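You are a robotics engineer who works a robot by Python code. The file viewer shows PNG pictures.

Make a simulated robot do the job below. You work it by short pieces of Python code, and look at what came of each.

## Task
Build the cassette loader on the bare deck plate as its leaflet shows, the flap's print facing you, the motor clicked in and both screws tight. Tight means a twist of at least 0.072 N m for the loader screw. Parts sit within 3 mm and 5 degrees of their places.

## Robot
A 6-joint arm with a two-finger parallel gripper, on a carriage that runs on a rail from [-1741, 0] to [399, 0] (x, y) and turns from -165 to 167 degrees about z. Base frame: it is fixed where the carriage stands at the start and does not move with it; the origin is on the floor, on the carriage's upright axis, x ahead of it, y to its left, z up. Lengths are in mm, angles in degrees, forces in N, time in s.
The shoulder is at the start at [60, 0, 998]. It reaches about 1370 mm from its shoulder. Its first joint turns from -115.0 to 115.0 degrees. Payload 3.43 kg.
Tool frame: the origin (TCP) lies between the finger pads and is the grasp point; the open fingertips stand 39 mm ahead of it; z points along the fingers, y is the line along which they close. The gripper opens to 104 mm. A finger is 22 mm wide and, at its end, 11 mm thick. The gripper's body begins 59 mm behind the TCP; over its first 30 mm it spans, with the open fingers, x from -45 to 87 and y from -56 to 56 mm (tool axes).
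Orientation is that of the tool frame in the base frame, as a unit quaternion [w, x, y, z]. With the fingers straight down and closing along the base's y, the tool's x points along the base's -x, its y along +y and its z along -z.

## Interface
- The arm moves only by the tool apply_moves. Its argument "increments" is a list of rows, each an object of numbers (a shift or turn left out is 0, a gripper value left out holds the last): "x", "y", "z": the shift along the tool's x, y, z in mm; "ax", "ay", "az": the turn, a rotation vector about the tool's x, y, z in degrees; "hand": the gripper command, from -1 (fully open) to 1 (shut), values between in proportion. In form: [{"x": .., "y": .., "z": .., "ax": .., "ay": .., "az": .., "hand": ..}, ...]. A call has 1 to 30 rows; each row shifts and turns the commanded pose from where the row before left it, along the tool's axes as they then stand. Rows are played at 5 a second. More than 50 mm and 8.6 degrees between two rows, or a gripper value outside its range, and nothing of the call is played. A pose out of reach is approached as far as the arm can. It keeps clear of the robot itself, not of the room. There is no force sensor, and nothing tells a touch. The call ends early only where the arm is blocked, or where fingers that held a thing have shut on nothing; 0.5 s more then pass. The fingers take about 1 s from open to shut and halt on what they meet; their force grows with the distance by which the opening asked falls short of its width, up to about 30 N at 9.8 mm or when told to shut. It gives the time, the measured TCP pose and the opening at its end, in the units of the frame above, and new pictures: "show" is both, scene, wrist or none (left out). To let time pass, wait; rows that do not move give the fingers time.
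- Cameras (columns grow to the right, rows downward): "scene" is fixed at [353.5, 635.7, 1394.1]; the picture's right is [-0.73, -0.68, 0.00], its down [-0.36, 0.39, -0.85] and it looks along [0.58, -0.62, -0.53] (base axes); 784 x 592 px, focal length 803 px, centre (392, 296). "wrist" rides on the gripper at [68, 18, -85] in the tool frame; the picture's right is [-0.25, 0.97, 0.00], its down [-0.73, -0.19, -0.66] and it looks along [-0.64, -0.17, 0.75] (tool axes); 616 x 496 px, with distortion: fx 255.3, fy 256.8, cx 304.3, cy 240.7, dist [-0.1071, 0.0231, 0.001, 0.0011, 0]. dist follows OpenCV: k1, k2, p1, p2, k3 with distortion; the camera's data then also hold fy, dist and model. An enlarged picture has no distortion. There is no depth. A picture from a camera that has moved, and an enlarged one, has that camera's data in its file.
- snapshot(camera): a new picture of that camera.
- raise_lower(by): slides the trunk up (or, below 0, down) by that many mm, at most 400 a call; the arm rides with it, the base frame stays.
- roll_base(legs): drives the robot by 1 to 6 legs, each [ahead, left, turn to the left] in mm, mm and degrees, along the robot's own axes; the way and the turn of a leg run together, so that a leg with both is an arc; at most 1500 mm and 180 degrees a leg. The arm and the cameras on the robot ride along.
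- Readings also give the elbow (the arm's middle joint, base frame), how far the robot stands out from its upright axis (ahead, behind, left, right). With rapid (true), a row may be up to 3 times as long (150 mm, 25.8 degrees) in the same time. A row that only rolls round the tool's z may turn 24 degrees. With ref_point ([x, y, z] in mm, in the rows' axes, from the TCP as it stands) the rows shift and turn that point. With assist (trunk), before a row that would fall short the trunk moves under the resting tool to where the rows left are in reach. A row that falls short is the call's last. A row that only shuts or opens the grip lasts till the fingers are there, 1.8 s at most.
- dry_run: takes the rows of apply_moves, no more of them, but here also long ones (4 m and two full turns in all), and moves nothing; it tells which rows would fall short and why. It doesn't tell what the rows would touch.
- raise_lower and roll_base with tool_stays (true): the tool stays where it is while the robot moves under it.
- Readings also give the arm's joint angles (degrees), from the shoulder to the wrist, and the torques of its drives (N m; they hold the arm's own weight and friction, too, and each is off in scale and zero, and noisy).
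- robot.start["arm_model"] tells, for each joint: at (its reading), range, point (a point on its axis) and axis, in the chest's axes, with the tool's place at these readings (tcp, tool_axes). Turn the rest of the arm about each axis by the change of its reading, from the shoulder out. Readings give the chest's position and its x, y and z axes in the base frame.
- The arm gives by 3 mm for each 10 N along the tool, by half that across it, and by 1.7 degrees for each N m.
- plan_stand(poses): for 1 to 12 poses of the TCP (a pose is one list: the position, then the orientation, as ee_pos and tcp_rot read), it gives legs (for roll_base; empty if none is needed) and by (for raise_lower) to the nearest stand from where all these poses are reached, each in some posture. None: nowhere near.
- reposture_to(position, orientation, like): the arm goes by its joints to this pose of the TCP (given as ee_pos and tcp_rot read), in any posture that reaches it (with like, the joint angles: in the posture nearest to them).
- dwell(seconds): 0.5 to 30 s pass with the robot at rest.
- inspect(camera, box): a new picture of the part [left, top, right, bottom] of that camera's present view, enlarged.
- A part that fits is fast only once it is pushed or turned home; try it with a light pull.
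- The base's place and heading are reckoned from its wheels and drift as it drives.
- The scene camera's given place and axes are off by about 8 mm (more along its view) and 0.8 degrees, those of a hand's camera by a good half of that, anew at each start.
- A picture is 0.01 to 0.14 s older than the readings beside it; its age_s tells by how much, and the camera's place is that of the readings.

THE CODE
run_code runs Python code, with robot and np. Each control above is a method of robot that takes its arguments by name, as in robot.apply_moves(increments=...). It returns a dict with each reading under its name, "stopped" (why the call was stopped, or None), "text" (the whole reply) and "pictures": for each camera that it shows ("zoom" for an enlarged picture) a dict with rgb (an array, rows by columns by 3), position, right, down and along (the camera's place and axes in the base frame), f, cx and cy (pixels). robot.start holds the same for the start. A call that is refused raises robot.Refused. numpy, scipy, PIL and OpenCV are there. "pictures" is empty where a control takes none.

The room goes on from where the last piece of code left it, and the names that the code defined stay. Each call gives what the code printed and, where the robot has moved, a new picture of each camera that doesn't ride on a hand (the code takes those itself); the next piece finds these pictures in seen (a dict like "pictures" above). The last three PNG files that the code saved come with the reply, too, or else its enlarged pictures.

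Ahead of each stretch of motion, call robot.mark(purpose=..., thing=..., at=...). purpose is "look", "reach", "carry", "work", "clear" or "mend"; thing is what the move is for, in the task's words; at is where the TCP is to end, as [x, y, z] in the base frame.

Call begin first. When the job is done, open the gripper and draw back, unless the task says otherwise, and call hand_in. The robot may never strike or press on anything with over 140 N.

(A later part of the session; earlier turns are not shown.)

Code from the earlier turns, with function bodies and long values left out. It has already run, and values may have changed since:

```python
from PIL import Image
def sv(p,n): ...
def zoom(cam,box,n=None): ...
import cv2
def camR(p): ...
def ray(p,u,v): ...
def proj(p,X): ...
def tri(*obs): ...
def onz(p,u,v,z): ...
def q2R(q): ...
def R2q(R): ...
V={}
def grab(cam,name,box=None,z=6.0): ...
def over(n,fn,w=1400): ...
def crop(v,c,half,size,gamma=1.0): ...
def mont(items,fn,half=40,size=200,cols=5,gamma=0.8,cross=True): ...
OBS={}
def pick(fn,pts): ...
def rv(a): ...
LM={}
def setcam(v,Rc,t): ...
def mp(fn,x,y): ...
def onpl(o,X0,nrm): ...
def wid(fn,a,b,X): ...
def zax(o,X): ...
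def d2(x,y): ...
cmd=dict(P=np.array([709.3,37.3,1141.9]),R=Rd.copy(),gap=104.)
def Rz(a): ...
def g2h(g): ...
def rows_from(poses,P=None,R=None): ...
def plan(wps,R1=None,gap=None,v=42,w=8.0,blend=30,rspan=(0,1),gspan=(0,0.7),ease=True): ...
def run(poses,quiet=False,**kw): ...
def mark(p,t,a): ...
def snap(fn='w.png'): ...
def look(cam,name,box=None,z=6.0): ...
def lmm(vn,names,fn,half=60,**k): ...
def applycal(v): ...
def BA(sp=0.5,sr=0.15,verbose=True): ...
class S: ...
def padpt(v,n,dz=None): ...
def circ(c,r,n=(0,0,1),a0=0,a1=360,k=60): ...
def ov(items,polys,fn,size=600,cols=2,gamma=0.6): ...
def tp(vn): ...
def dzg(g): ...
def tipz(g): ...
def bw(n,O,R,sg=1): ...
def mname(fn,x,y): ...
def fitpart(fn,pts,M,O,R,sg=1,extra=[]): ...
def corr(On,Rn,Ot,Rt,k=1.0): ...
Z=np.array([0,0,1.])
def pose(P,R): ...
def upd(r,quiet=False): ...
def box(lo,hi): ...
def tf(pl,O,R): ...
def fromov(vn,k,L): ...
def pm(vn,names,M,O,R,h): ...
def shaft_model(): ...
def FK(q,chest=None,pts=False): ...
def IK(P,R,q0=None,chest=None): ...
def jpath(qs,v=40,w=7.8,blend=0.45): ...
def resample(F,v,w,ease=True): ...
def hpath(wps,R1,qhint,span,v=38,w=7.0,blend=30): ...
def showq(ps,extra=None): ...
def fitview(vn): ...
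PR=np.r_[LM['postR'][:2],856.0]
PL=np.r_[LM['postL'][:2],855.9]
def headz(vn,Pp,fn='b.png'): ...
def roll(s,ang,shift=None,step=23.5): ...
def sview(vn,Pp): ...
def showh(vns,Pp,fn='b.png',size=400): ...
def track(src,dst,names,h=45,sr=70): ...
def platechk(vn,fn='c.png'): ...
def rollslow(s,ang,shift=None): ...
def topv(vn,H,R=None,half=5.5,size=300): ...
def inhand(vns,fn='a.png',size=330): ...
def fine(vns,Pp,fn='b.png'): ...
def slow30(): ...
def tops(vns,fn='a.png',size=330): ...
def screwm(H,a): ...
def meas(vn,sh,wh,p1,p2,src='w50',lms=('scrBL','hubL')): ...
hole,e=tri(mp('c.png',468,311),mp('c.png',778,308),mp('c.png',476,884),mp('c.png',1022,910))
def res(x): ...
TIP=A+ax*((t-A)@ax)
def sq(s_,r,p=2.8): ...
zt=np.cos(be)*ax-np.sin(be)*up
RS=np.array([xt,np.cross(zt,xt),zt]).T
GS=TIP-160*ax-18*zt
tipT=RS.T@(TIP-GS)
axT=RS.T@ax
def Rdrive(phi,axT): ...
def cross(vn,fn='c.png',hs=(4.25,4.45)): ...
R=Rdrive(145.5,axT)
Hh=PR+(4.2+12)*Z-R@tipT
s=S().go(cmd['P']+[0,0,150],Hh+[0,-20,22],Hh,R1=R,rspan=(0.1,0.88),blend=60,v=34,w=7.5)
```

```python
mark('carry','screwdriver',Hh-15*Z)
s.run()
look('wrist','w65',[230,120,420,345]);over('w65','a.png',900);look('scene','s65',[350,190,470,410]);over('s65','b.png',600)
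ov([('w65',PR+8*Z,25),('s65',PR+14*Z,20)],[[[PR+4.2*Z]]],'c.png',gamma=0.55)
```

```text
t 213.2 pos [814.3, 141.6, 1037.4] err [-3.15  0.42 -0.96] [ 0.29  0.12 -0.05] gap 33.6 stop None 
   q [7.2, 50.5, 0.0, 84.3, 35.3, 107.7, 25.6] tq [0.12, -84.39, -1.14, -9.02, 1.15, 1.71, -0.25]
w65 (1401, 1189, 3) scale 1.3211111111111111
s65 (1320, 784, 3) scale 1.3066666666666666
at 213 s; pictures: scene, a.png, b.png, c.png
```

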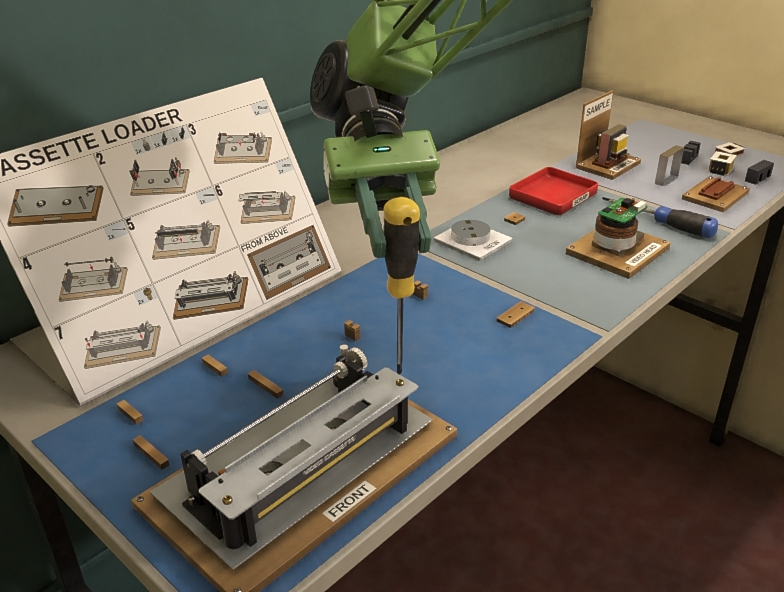

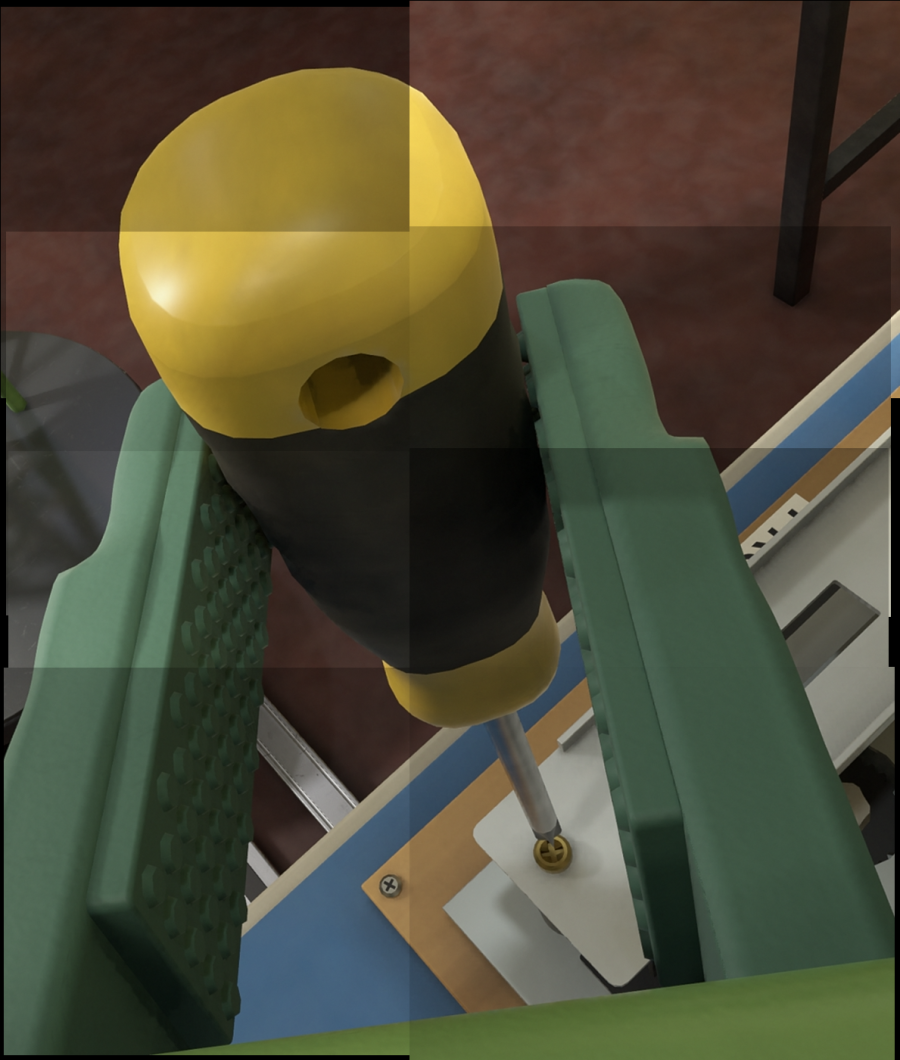

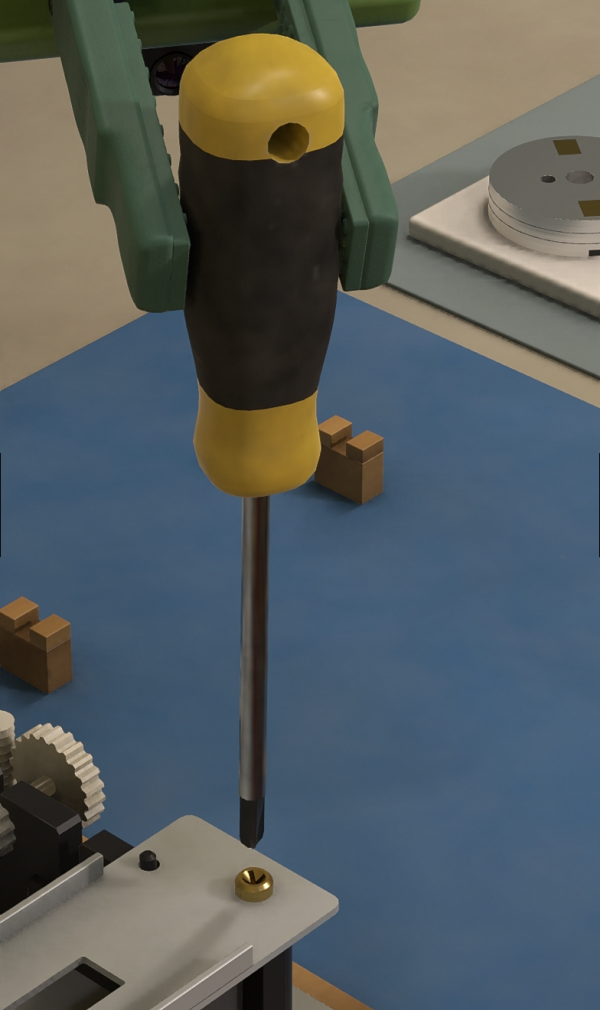

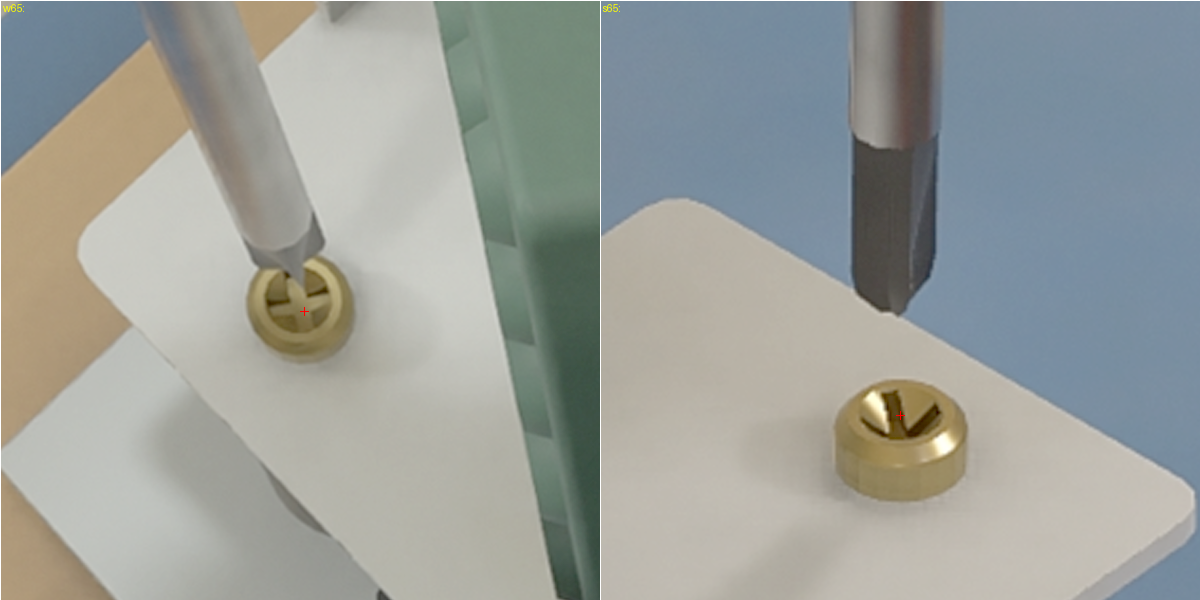

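```python
LM['headR']=PR+4.25*Z;LM['headL']=PL+4.45*Z
pick('c.png',[(299,299,'headR')]);OBS[('w65','scrFR')]=np.array([390.5,885])*1.32111;fitview('w65')
Bk,e=tri(mp('c.png',279,226),mp('c.png',895,133));print('blk',Bk,e)
rays=[ray(V['s65'],256.5*1.30667,497*1.30667),ray(V['w65'],505*1.32111,718*1.32111),ray(V['s65'],262.5*1.30667,120*1.30667),ray(V['w65'],308*1.32111,250*1.32111)]
P,R=tp('w65');print('nominal axis',R@axT,'nominal tip',P+R@tipT)
gp=P+R@[0,0,18];a=(Bk-gp)/np.linalg.norm(Bk-gp);print('axis via grip',a,'tip',Bk+15.3*a,zax(mp('c.png',893,308),Bk))
print('hole near',onz(V['w65'],351.5*1.32111,392.5*1.32111,Bk[2]+175.7),'far',onz(V['s65'],288.5*1.30667,143.5*1.30667,Bk[2]+175.7))
```

```text
w65 P [ 815.13  141.26 1037.13] d [ 0.83 -0.34 -0.27 -0.01 -0.02 -0.  ] vs cmd [-2.32  0.08 -1.22] [ 0.28  0.1  -0.05] res [0.1 0. ]
blk [803.98 150.97 883.8 ] [0.25, 0.25]
nominal axis [-0.  0. -1.] nominal tip [800.92 151.67 871.05]
axis via grip [ 0.02  0.   -1.  ] tip [804.27 150.97 868.5 ] [803.95 150.94 869.15]
hole near [ 813.45  144.51 1059.5 ] far [ 787.93  155.84 1059.5 ]
at 213 s; pictures: none, as the robot has not moved
```

```python
import inspect as _i
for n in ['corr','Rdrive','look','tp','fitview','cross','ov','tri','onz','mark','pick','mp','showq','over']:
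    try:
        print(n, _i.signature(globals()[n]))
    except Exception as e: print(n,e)
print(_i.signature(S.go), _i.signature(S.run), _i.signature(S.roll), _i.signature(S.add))
print(cmd)
print(tipT,axT,PR,PL,GS,RS,zt,Hh)
print(tp('w65'))
```

```text
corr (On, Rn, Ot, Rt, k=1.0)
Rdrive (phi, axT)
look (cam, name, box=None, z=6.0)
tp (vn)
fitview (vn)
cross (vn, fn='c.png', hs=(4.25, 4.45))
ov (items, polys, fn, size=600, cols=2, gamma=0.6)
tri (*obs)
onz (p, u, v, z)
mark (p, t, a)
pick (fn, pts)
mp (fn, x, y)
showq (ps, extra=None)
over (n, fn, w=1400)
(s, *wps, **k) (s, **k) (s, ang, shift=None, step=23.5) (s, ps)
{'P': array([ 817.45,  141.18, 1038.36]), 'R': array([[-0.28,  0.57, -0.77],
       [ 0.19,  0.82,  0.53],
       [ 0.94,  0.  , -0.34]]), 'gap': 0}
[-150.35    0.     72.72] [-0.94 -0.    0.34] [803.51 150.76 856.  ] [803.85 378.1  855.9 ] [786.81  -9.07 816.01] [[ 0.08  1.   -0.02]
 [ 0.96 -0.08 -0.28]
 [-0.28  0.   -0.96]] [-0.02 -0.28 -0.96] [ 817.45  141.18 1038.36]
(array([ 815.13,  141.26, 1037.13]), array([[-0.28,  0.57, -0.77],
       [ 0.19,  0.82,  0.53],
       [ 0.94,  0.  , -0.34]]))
at 213 s; pictures: none, as the robot has not moved
```

```python
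np.set_printoptions(precision=4,suppress=True)
Pt,Rt_=tp('w65')
tipW=np.array([804.2,150.95,868.8]); axW=np.array([0.018,0.004,-1.]); axW/=np.linalg.norm(axW)
tipT2=Rt_.T@(tipW-Pt); axT2=Rt_.T@axW
print(tipT2,axT2, axT)
print(Rt_, cmd['R'])
print(Rdrive(140,axT2))
ov([('w65',tipW+[0,0,-2],22),('s65',tipW+[0,0,-2],22)],[[np.array([PR+[0,0,4.25],PR+[0,0,30]])]],'a.png',size=700)
```

```text
[-153.5232    1.2615   70.5568] [-0.9452  0.0104  0.3262] [-0.9397 -0.      0.342 ]
[[-0.2801  0.5672 -0.7745]
 [ 0.1894  0.8236  0.5346]
 [ 0.9411  0.0031 -0.3381]] [[-0.2819  0.5664 -0.7744]
 [ 0.1937  0.8241  0.5322]
 [ 0.9397  0.     -0.342 ]]
[[-0.2428  0.6455 -0.7241]
 [ 0.2181  0.7637  0.6076]
 [ 0.9452 -0.0104 -0.3262]]
at 213 s; pictures: a.png
```

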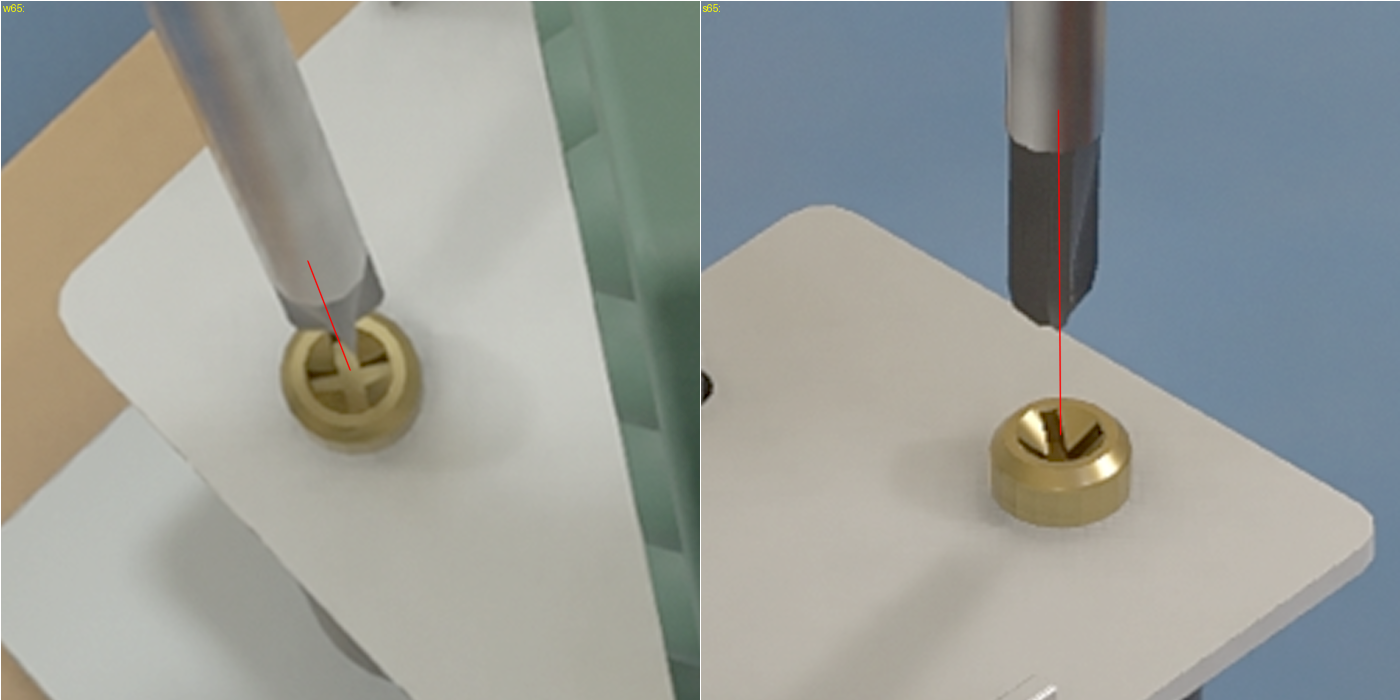

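```python
np.set_printoptions(precision=2,suppress=True)
P1,R1=corr(tipW,Rt_,PR+[0,0,4.25+0.3],Rdrive(140,axT2))
print(P1)
mark('work','right loader screw',P1)
s=S().go(P1,R1=R1,v=6,w=2.5); s.run()
look('wrist','w66',[230,120,420,345]); look('scene','s66',[350,190,470,410])
ov([('w66',PR+[0,0,10],22),('s66',PR+[0,0,10],22)],[[np.array([PR+[0,0,4.25],PR+[0,0,30]])]],'a.png',size=700)
```

```text
[ 818.84  140.11 1029.88]
t 214.4 pos [816.4, 138.9, 1028.2] err [-2.44 -1.21 -1.68] [ 0.28 -0.07  0.31] gap 33.6 stop None 
   q [8.2, 50.5, 0.0, 86.0, 38.8, 105.2, 27.6] tq [-0.25, -83.64, -1.55, -9.28, 0.85, 1.82, -0.18]
at 214 s; pictures: scene, a.png
```

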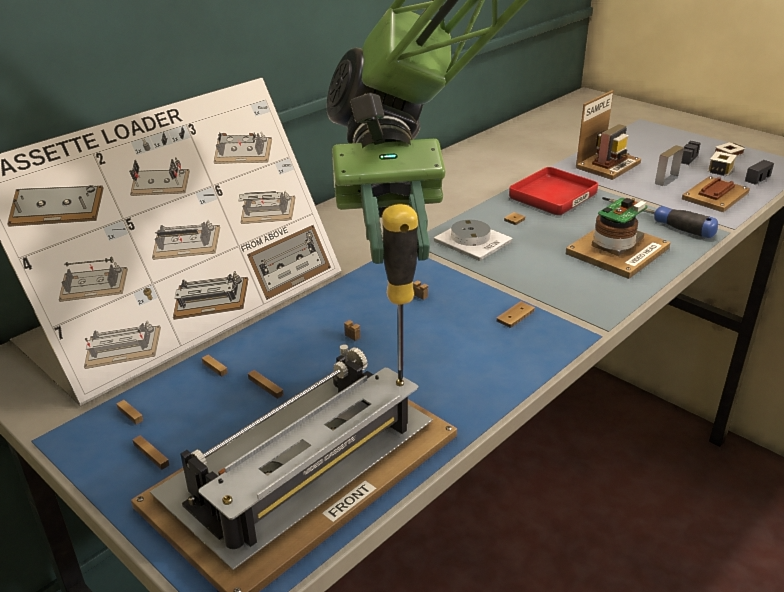

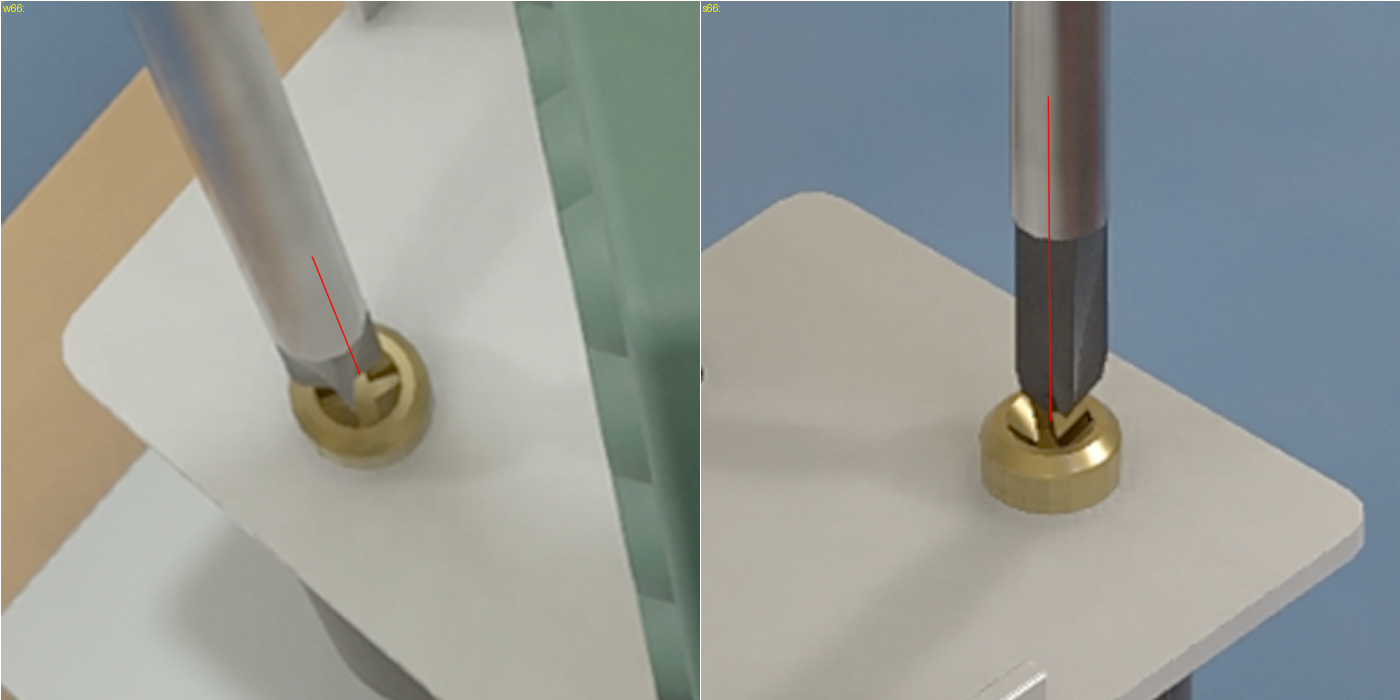

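```python
pick('a.png',[(360,383,'headR')]); fitview('w66')
Pt,Rt_=tp('w66'); tipW=Pt+Rt_@tipT2; print(tipW-PR, Rt_@axT2)
ov([('w66',PR+[0,0,7],9),('s66',PR+[0,0,7],9)],[[np.array([PR+[0,0,4.25],PR+[0,0,30]])],[np.array([tipW,tipW-15*Rt_@axT2])]],'a.png',size=700)
```

```text
w66 P [ 816.08  139.26 1028.33] d [-0.32  0.36  0.13  0.01  0.01 -0.  ] vs cmd [-2.76 -0.85 -1.55] [ 0.29 -0.06  0.31] res [0.]
[-0.12 -1.23  4.16] [ 0.  0. -1.]
at 214 s; pictures: a.png
```

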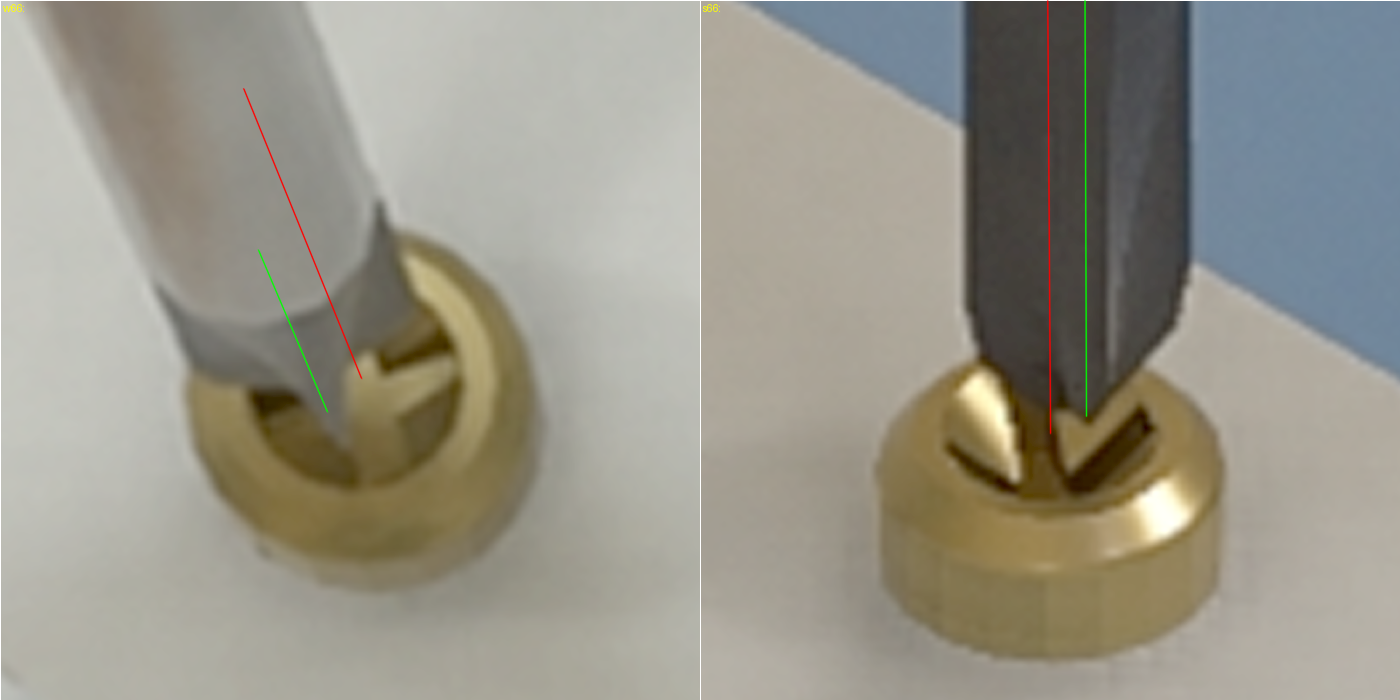

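```python
P0=cmd['P'].copy()
s=S().go(P0+[0.05,1.15,-0.6],P0+[0.05,1.15,-2.8],v=1.0,blend=0.5); s.run()
def vw(n,Pp,box,hm=12):
    look('wrist','w%d'%n,[230,120,420,345]); look('scene','s%d'%n,box)
    ov([('w%d'%n,Pp+[0,0,9],hm),('s%d'%n,Pp+[0,0,9],hm)],[[np.array([Pp+[0,0,4.25],Pp+[0,0,19.25]])]],'a.png',size=700)
vw(67,PR,[350,190,470,410])
```

```text
t 215.6 pos [816.4, 140.5, 1026.6] err [-2.49 -0.76 -0.48] [ 0.37 -0.1   0.24] gap 33.6 stop None 
   q [8.1, 50.7, 0.0, 85.8, 38.8, 105.2, 27.7] tq [0.23, -83.96, -0.96, -9.0, 0.94, 1.8, -0.19]
at 216 s; pictures: scene, a.png
```

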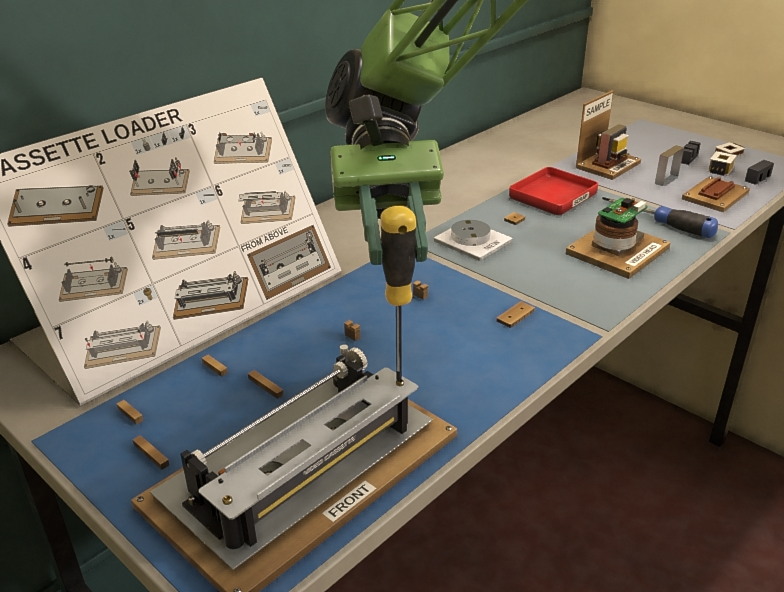

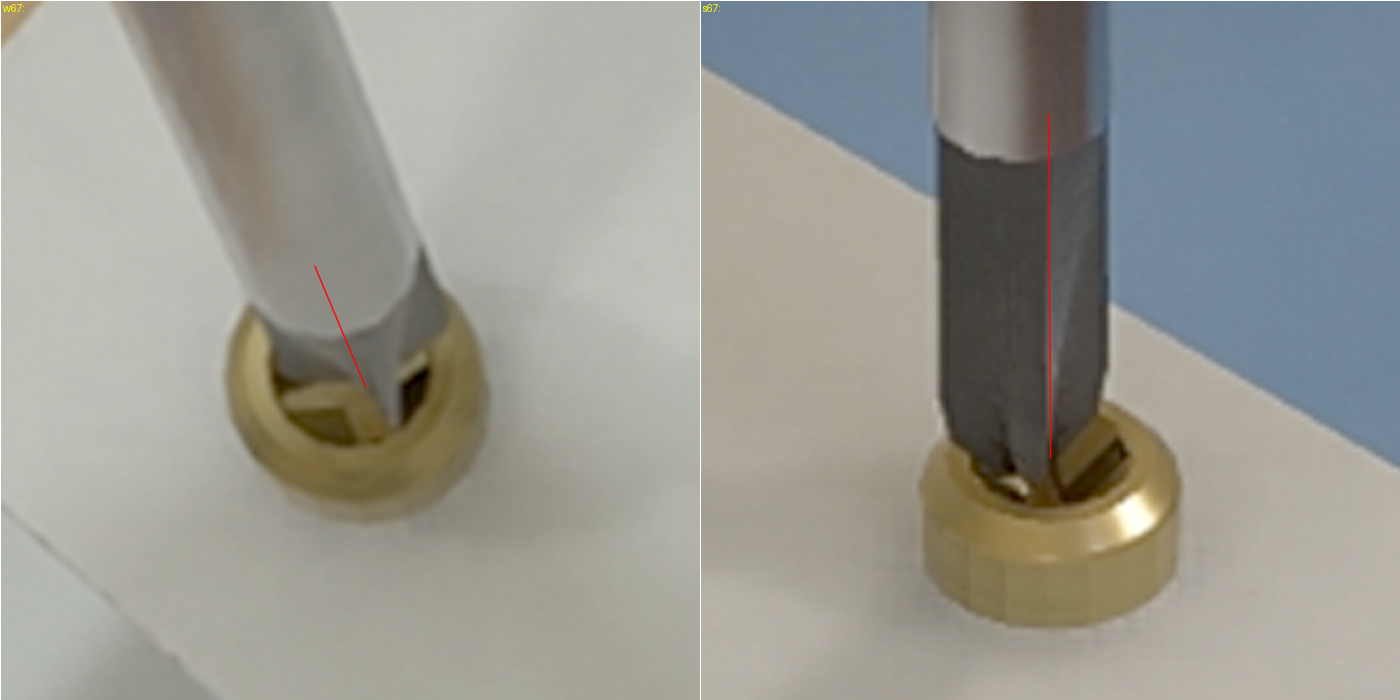

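```python
pick('a.png',[(353,368,'headR')]); fitview('w67')
Pt,Rt_=tp('w67'); tipW=Pt+Rt_@tipT2; print(tipW-PR, Rt_@axT2)
ov([('w67',PR+[0,0,9],12),('s67',PR+[0,0,9],12)],[[np.array([PR+[0,0,4.25],PR+[0,0,19.25]])],[np.array([tipW,tipW-15*Rt_@axT2])]],'a.png',size=700)
```

```text
w67 P [ 817.03  140.32 1026.41] d [ 0.63 -0.18 -0.19 -0.01 -0.02 -0.  ] vs cmd [-1.86 -0.94 -0.66] [ 0.36 -0.12  0.24] res [0.]
[1.02 0.06 2.24] [ 0.  0. -1.]
at 216 s; pictures: a.png
```

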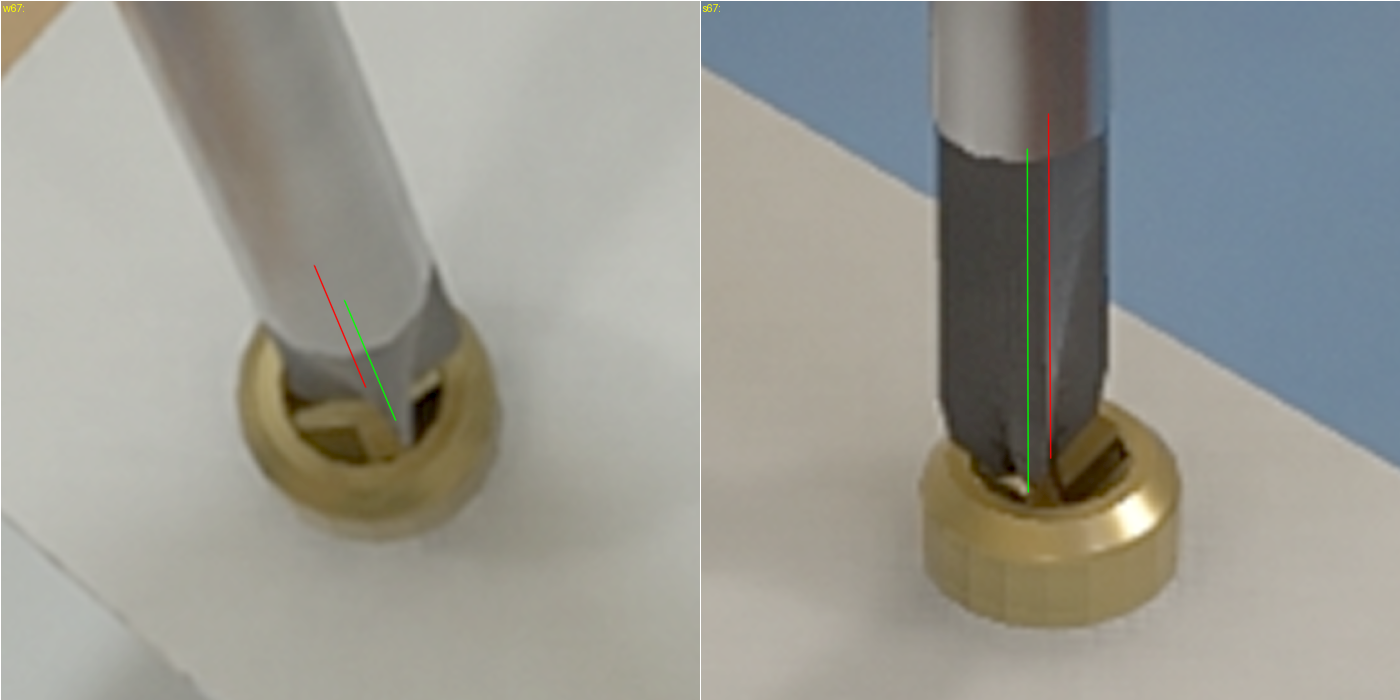

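```python
P0=cmd['P'].copy()
s=S().go(P0+[-0.55,-0.25,-0.6],P0+[-0.55,-0.25,-2.8],v=1.0,blend=0.4); s.run()
vw(68,PR,[350,190,470,410])
```

```text
t 216.7 pos [815.8, 139.1, 1024.6] err [-2.54 -1.91  0.32] [ 0.37 -0.1   0.24] gap 33.6 stop None 
   q [8.2, 50.8, 0.0, 86.0, 38.8, 105.0, 27.4] tq [0.44, -79.99, -1.62, -8.86, 0.51, 1.48, -0.06]
at 217 s; pictures: scene, a.png
```

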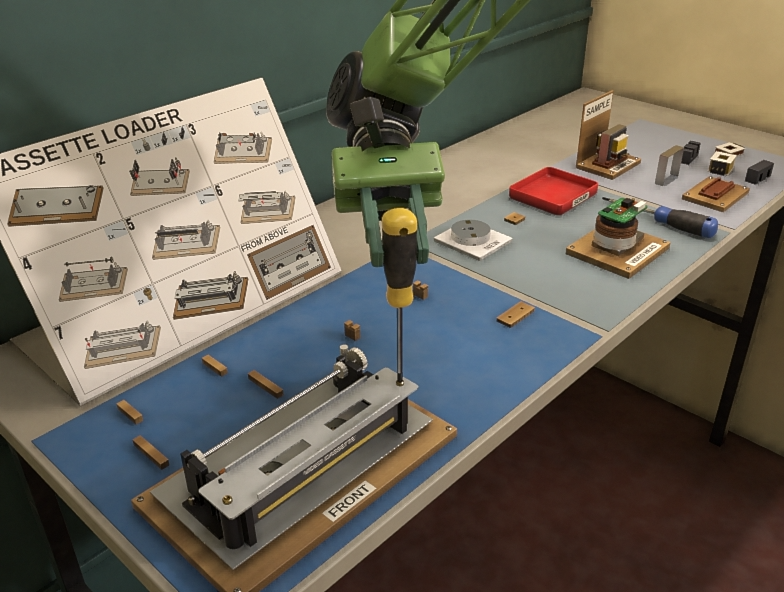

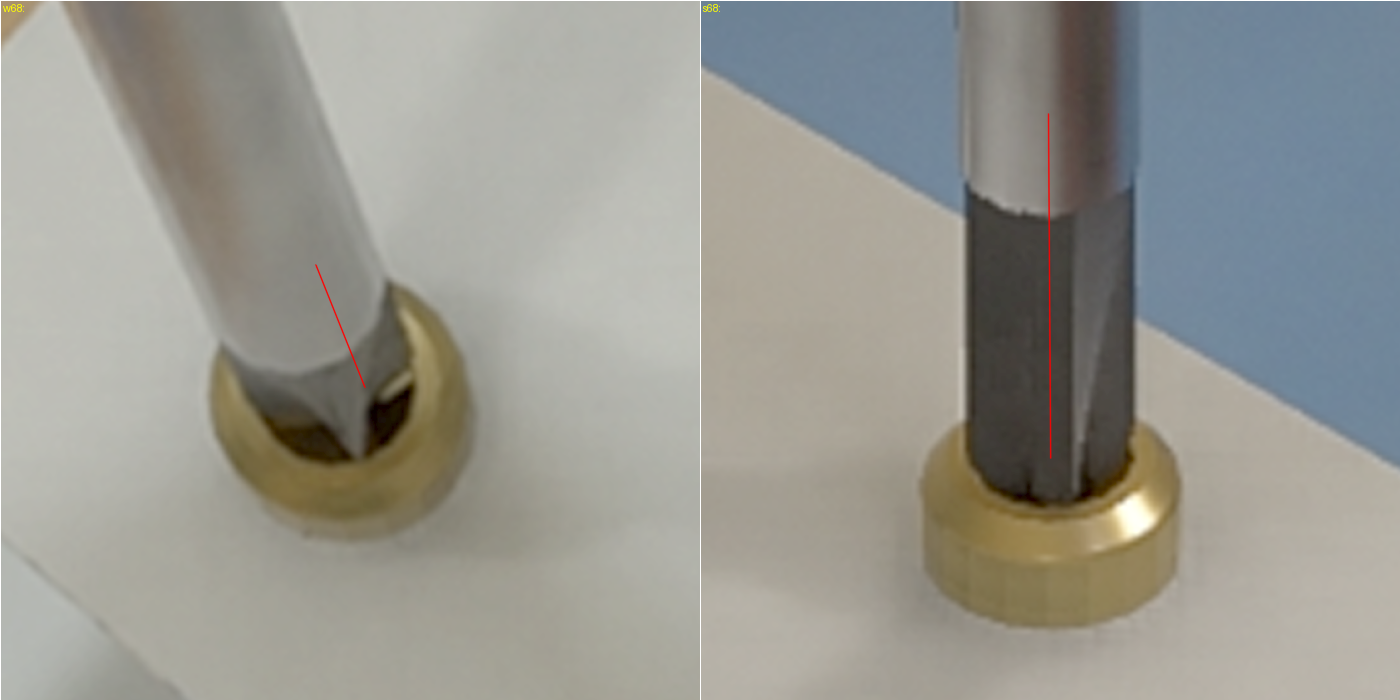

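```python
def turnpath(deg,dz=0,step=3.0,P=None,R=None):
    P=cmd['P'].copy() if P is None else P; R=cmd['R'].copy() if R is None else R
    C=P+R@tipT2; a=R@axT2   # a points down: a positive turn about it is clockwise from above
    ps=[]
    if dz: ps=[(P+[0,0,dz*0.5],R,None),(P+[0,0,dz],R,None)]
    n=int(np.ceil(abs(deg)/step))
    for i in range(1,n+1):
        D=rv(a*deg*i/n); ps.append((C+D@(P-C)+[0,0,dz],D@R,None))
    return ps
ps=turnpath(20,dz=-1.0)
print(ps[-1][0], (ps[-1][1]@[0,0,1]), np.degrees(np.arctan2(*(ps[-1][1]@[0,0,1])[[1,0]])))
mark('work','right loader screw',ps[-1][0])
S().add(ps).run()
vw(69,PR,[350,190,470,410])
```

```text
[ 814.02  137.18 1023.29] [-0.47  0.82 -0.33] 120.08921478176916
t 218.9 pos [812.3, 137.7, 1023.6] err [-1.72  0.52  0.31] [0.85 0.18 0.74] gap 33.6 stop None 
   q [11.4, 47.6, 0.0, 94.8, 52.2, 93.9, 31.0] tq [1.44, -75.38, -1.87, -8.29, -0.16, -0.14, -0.12]
at 219 s; pictures: scene, a.png
```

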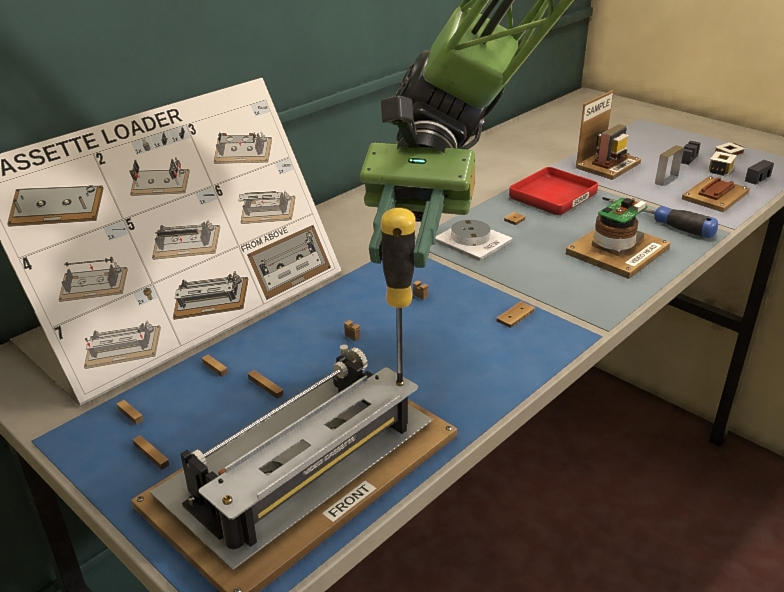

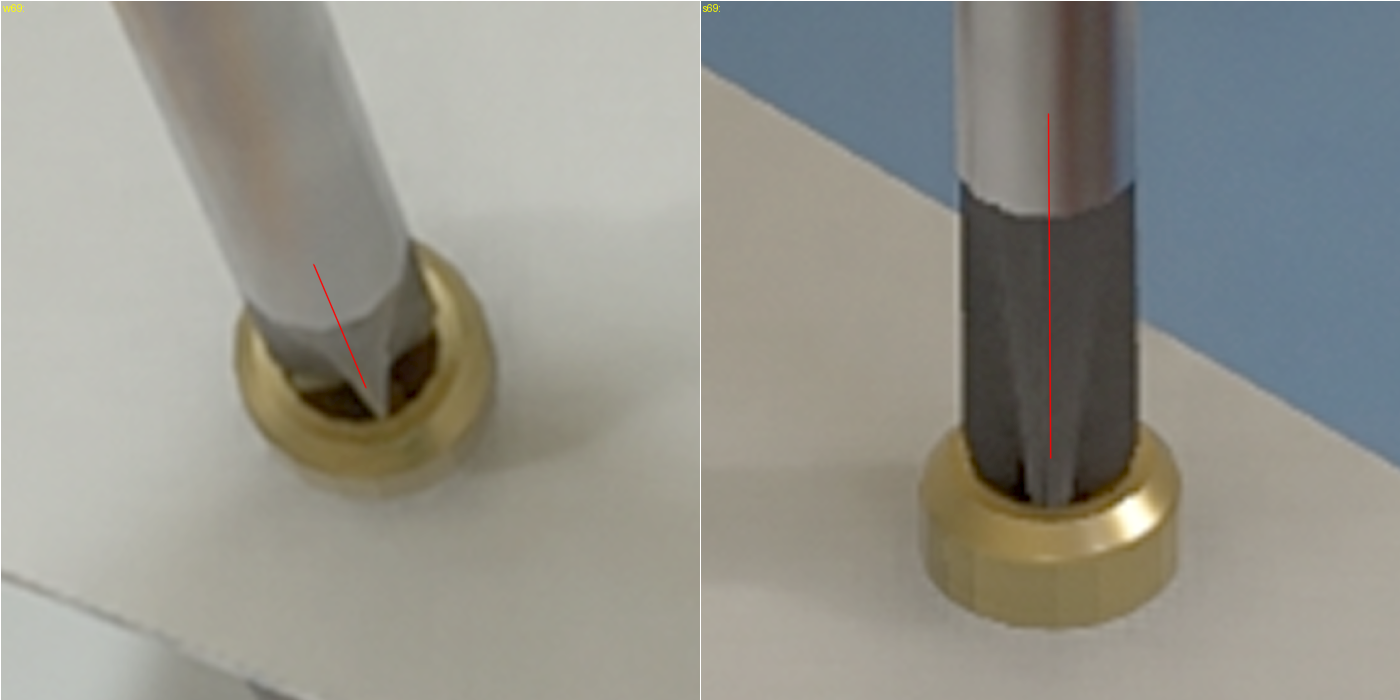

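```python
pick('a.png',[(361,350,'headR')]); fitview('w69')
v=V['w68']
OBS[('w68','headR')]=proj(v,PR+[0,0,9])+(np.array([338,388])+0.5-350)*2*12*v['f']/((PR+[0,0,9]-v['position'])@v['along'])/700
fitview('w68')
ov([('w68',PR+[0,0,4.25],6),('w69',PR+[0,0,4.25],6),('s68',PR+[0,0,4.25],6),('s69',PR+[0,0,4.25],6)],[],'a.png',size=700,gamma=0.45)
```

```text
w69 P [ 812.8   136.69 1023.29] d [ 0.5  -1.01 -0.31 -0.03 -0.01  0.  ] vs cmd [-1.22 -0.49 -0.  ] [0.82 0.17 0.74] res [0.1]
w68 P [ 816.4   139.68 1024.52] d [ 0.6   0.58 -0.08  0.02 -0.02 -0.  ] vs cmd [-1.94 -1.33  0.25] [ 0.38 -0.12  0.24] res [0.1]
at 219 s; pictures: a.png
```

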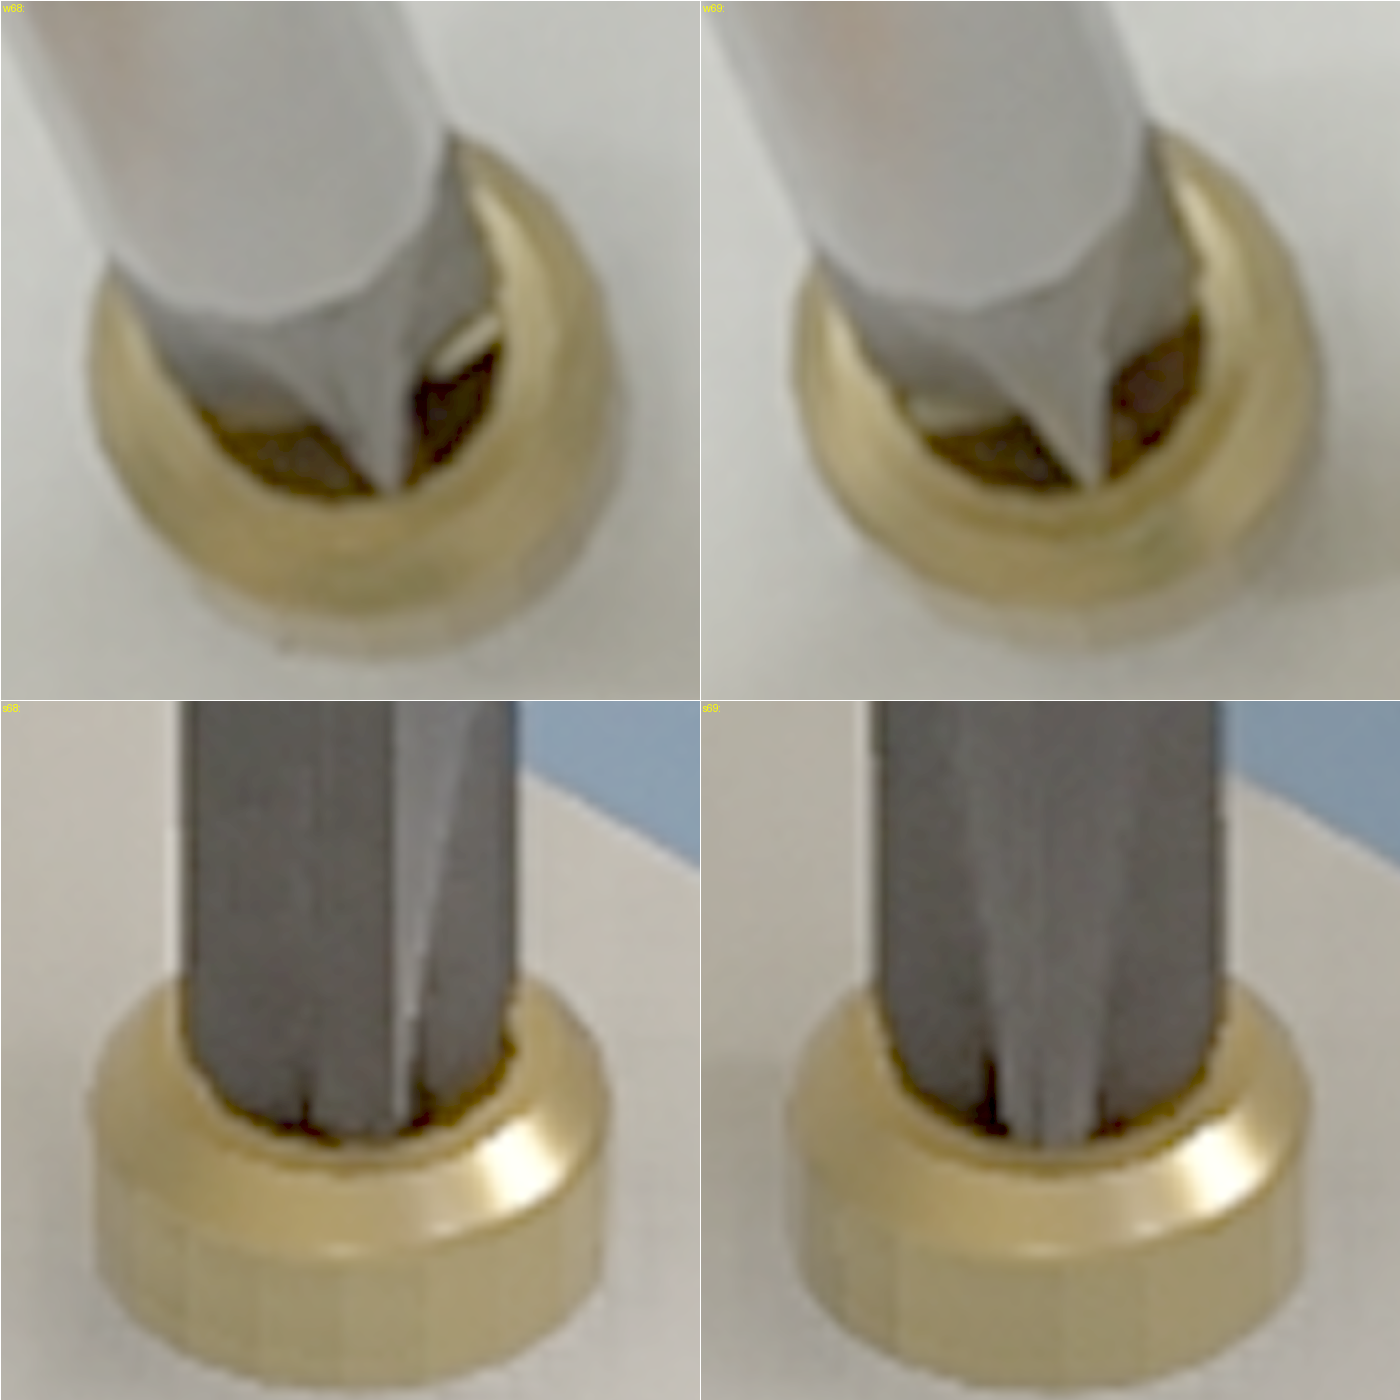

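```python
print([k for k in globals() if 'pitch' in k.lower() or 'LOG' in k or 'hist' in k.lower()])
print([k for k in V if k.startswith('s')][-25:])
def crop(vn,X,hmm,size=600):
    v=V[vn];dep=(np.array(X)-v['position'])@v['along']
    mont([(vn,'',proj(v,np.array(X,float)),hmm*v['f']/dep)],'/tmp/_t.png',size=size,cols=1,gamma=0.6,cross=False)
    return np.array(Image.open('/tmp/_t.png')).astype(float)
def headedge(vn,Pp):
    im=crop(vn,Pp+[0,0,2],7.5,600)   # 40 px/mm
    y=(im[...,0]-im[...,2])/(im[...,0]+1)
    prof=y[380:520,260:340].mean(1); mid=(prof[:15].mean()+prof[-15:].mean())/2
    i=np.where(prof>mid)[0].max(); e=380+i+(prof[i]-mid)/(prof[i]-prof[i+1])
    return e/40/0.776
for vn in ['s65','s66','s67','s68','s69']:
    print(vn,round(headedge(vn,PR),3))
circ=lambda C,r:np.array([C+r*np.array([np.cos(a),np.sin(a),0]) for a in np.linspace(0,2*np.pi,60)])
ov([('s65',PR+[0,0,2],9),('s69',PR+[0,0,2],9)],[[circ(PR,4.45)]],'a.png',size=700)
```

```text
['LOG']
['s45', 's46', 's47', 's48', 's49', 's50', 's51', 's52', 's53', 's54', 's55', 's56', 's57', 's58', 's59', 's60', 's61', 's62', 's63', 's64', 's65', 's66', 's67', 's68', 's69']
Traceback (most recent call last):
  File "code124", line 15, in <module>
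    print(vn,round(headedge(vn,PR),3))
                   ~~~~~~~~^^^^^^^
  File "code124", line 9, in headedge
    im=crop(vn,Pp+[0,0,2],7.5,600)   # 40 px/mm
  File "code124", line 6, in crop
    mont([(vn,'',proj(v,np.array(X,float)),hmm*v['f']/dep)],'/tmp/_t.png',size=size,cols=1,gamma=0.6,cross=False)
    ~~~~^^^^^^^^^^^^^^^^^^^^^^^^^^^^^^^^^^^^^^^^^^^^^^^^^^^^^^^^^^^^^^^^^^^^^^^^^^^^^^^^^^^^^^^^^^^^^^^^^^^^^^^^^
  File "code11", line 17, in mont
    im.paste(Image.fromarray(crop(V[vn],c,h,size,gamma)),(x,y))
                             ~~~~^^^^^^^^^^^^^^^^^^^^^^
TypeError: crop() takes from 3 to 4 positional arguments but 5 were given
at 219 s; pictures: none, as the robot has not moved
```

```python
import linecache,re
crop2=crop
src={k:''.join(v[2]) for k,v in linecache.cache.items() if isinstance(k,str) and k.startswith('code') and len(v)>2}
exec(re.search(r'^def crop\(.*?(?=^\S)',src['code11'],re.S|re.M).group(0))
def headedge(vn,Pp):
    im=crop2(vn,Pp+[0,0,2],7.5,600)   # 40 px/mm
    y=(im[...,0]-im[...,2])/(im[...,0]+1)
    prof=y[400:520,260:340].mean(1); mid=(prof[:15].mean()+prof[-15:].mean())/2
    i=np.where(prof>mid)[0].max(); e=400+i+(prof[i]-mid)/(prof[i]-prof[i+1])
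    return e/40/0.776
for vn in ['s65','s66','s67','s68','s69']:
    print(vn,round(headedge(vn,PR),3))
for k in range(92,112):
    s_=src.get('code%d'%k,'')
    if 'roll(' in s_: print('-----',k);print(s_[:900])
circ=lambda C,r:np.array([C+r*np.array([np.cos(a),np.sin(a),0]) for a in np.linspace(0,2*np.pi,60)])
ov([('s65',PR+[0,0,2],9),('s69',PR+[0,0,2],9)],[[circ(PR,4.45)]],'a.png',size=700)
```

```text
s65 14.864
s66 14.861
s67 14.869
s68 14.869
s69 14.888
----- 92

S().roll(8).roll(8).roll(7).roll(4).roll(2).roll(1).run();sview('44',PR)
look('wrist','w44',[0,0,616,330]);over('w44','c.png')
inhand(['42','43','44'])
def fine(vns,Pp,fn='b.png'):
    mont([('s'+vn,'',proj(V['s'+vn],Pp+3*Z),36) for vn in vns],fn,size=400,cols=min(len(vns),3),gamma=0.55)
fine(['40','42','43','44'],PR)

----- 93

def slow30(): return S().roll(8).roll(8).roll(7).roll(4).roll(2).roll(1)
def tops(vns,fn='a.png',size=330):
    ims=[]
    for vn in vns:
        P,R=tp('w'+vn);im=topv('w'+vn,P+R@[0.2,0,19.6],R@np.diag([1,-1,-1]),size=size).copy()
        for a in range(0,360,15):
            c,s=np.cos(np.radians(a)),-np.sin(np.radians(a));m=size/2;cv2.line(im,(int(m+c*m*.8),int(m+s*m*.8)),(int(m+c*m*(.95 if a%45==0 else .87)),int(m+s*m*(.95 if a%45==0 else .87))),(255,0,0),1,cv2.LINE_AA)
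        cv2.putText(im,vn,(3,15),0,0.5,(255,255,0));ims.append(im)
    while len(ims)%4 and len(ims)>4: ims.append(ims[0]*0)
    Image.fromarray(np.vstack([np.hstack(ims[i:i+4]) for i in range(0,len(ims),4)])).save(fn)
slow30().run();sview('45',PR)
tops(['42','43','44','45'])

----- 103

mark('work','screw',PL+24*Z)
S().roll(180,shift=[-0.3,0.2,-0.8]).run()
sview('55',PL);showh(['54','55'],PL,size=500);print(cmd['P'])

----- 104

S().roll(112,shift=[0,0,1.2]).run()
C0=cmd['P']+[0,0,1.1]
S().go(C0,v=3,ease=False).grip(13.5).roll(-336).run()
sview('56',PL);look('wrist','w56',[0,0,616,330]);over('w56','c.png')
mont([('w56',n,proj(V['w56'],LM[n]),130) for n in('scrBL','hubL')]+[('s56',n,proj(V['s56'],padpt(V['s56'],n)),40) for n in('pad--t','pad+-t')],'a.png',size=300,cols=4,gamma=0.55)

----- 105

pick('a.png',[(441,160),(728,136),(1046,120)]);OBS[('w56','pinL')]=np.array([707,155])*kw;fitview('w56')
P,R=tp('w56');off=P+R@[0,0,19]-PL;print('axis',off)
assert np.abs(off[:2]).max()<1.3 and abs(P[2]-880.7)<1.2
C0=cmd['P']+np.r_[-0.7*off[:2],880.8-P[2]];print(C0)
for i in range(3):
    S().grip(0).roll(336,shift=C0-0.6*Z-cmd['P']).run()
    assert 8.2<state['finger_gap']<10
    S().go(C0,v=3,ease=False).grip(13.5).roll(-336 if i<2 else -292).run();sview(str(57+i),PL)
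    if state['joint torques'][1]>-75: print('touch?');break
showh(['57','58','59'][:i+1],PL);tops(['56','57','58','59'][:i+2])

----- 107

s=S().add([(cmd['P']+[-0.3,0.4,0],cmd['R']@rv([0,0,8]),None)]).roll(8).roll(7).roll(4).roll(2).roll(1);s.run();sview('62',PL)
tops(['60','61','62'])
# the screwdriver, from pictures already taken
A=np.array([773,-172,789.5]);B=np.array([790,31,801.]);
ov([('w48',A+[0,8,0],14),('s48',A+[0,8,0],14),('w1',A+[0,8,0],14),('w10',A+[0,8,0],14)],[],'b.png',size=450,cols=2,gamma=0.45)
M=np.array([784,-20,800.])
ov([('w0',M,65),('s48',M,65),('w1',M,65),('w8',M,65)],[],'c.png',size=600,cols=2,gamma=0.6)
at 219 s; pictures: _t.png, a.png
```

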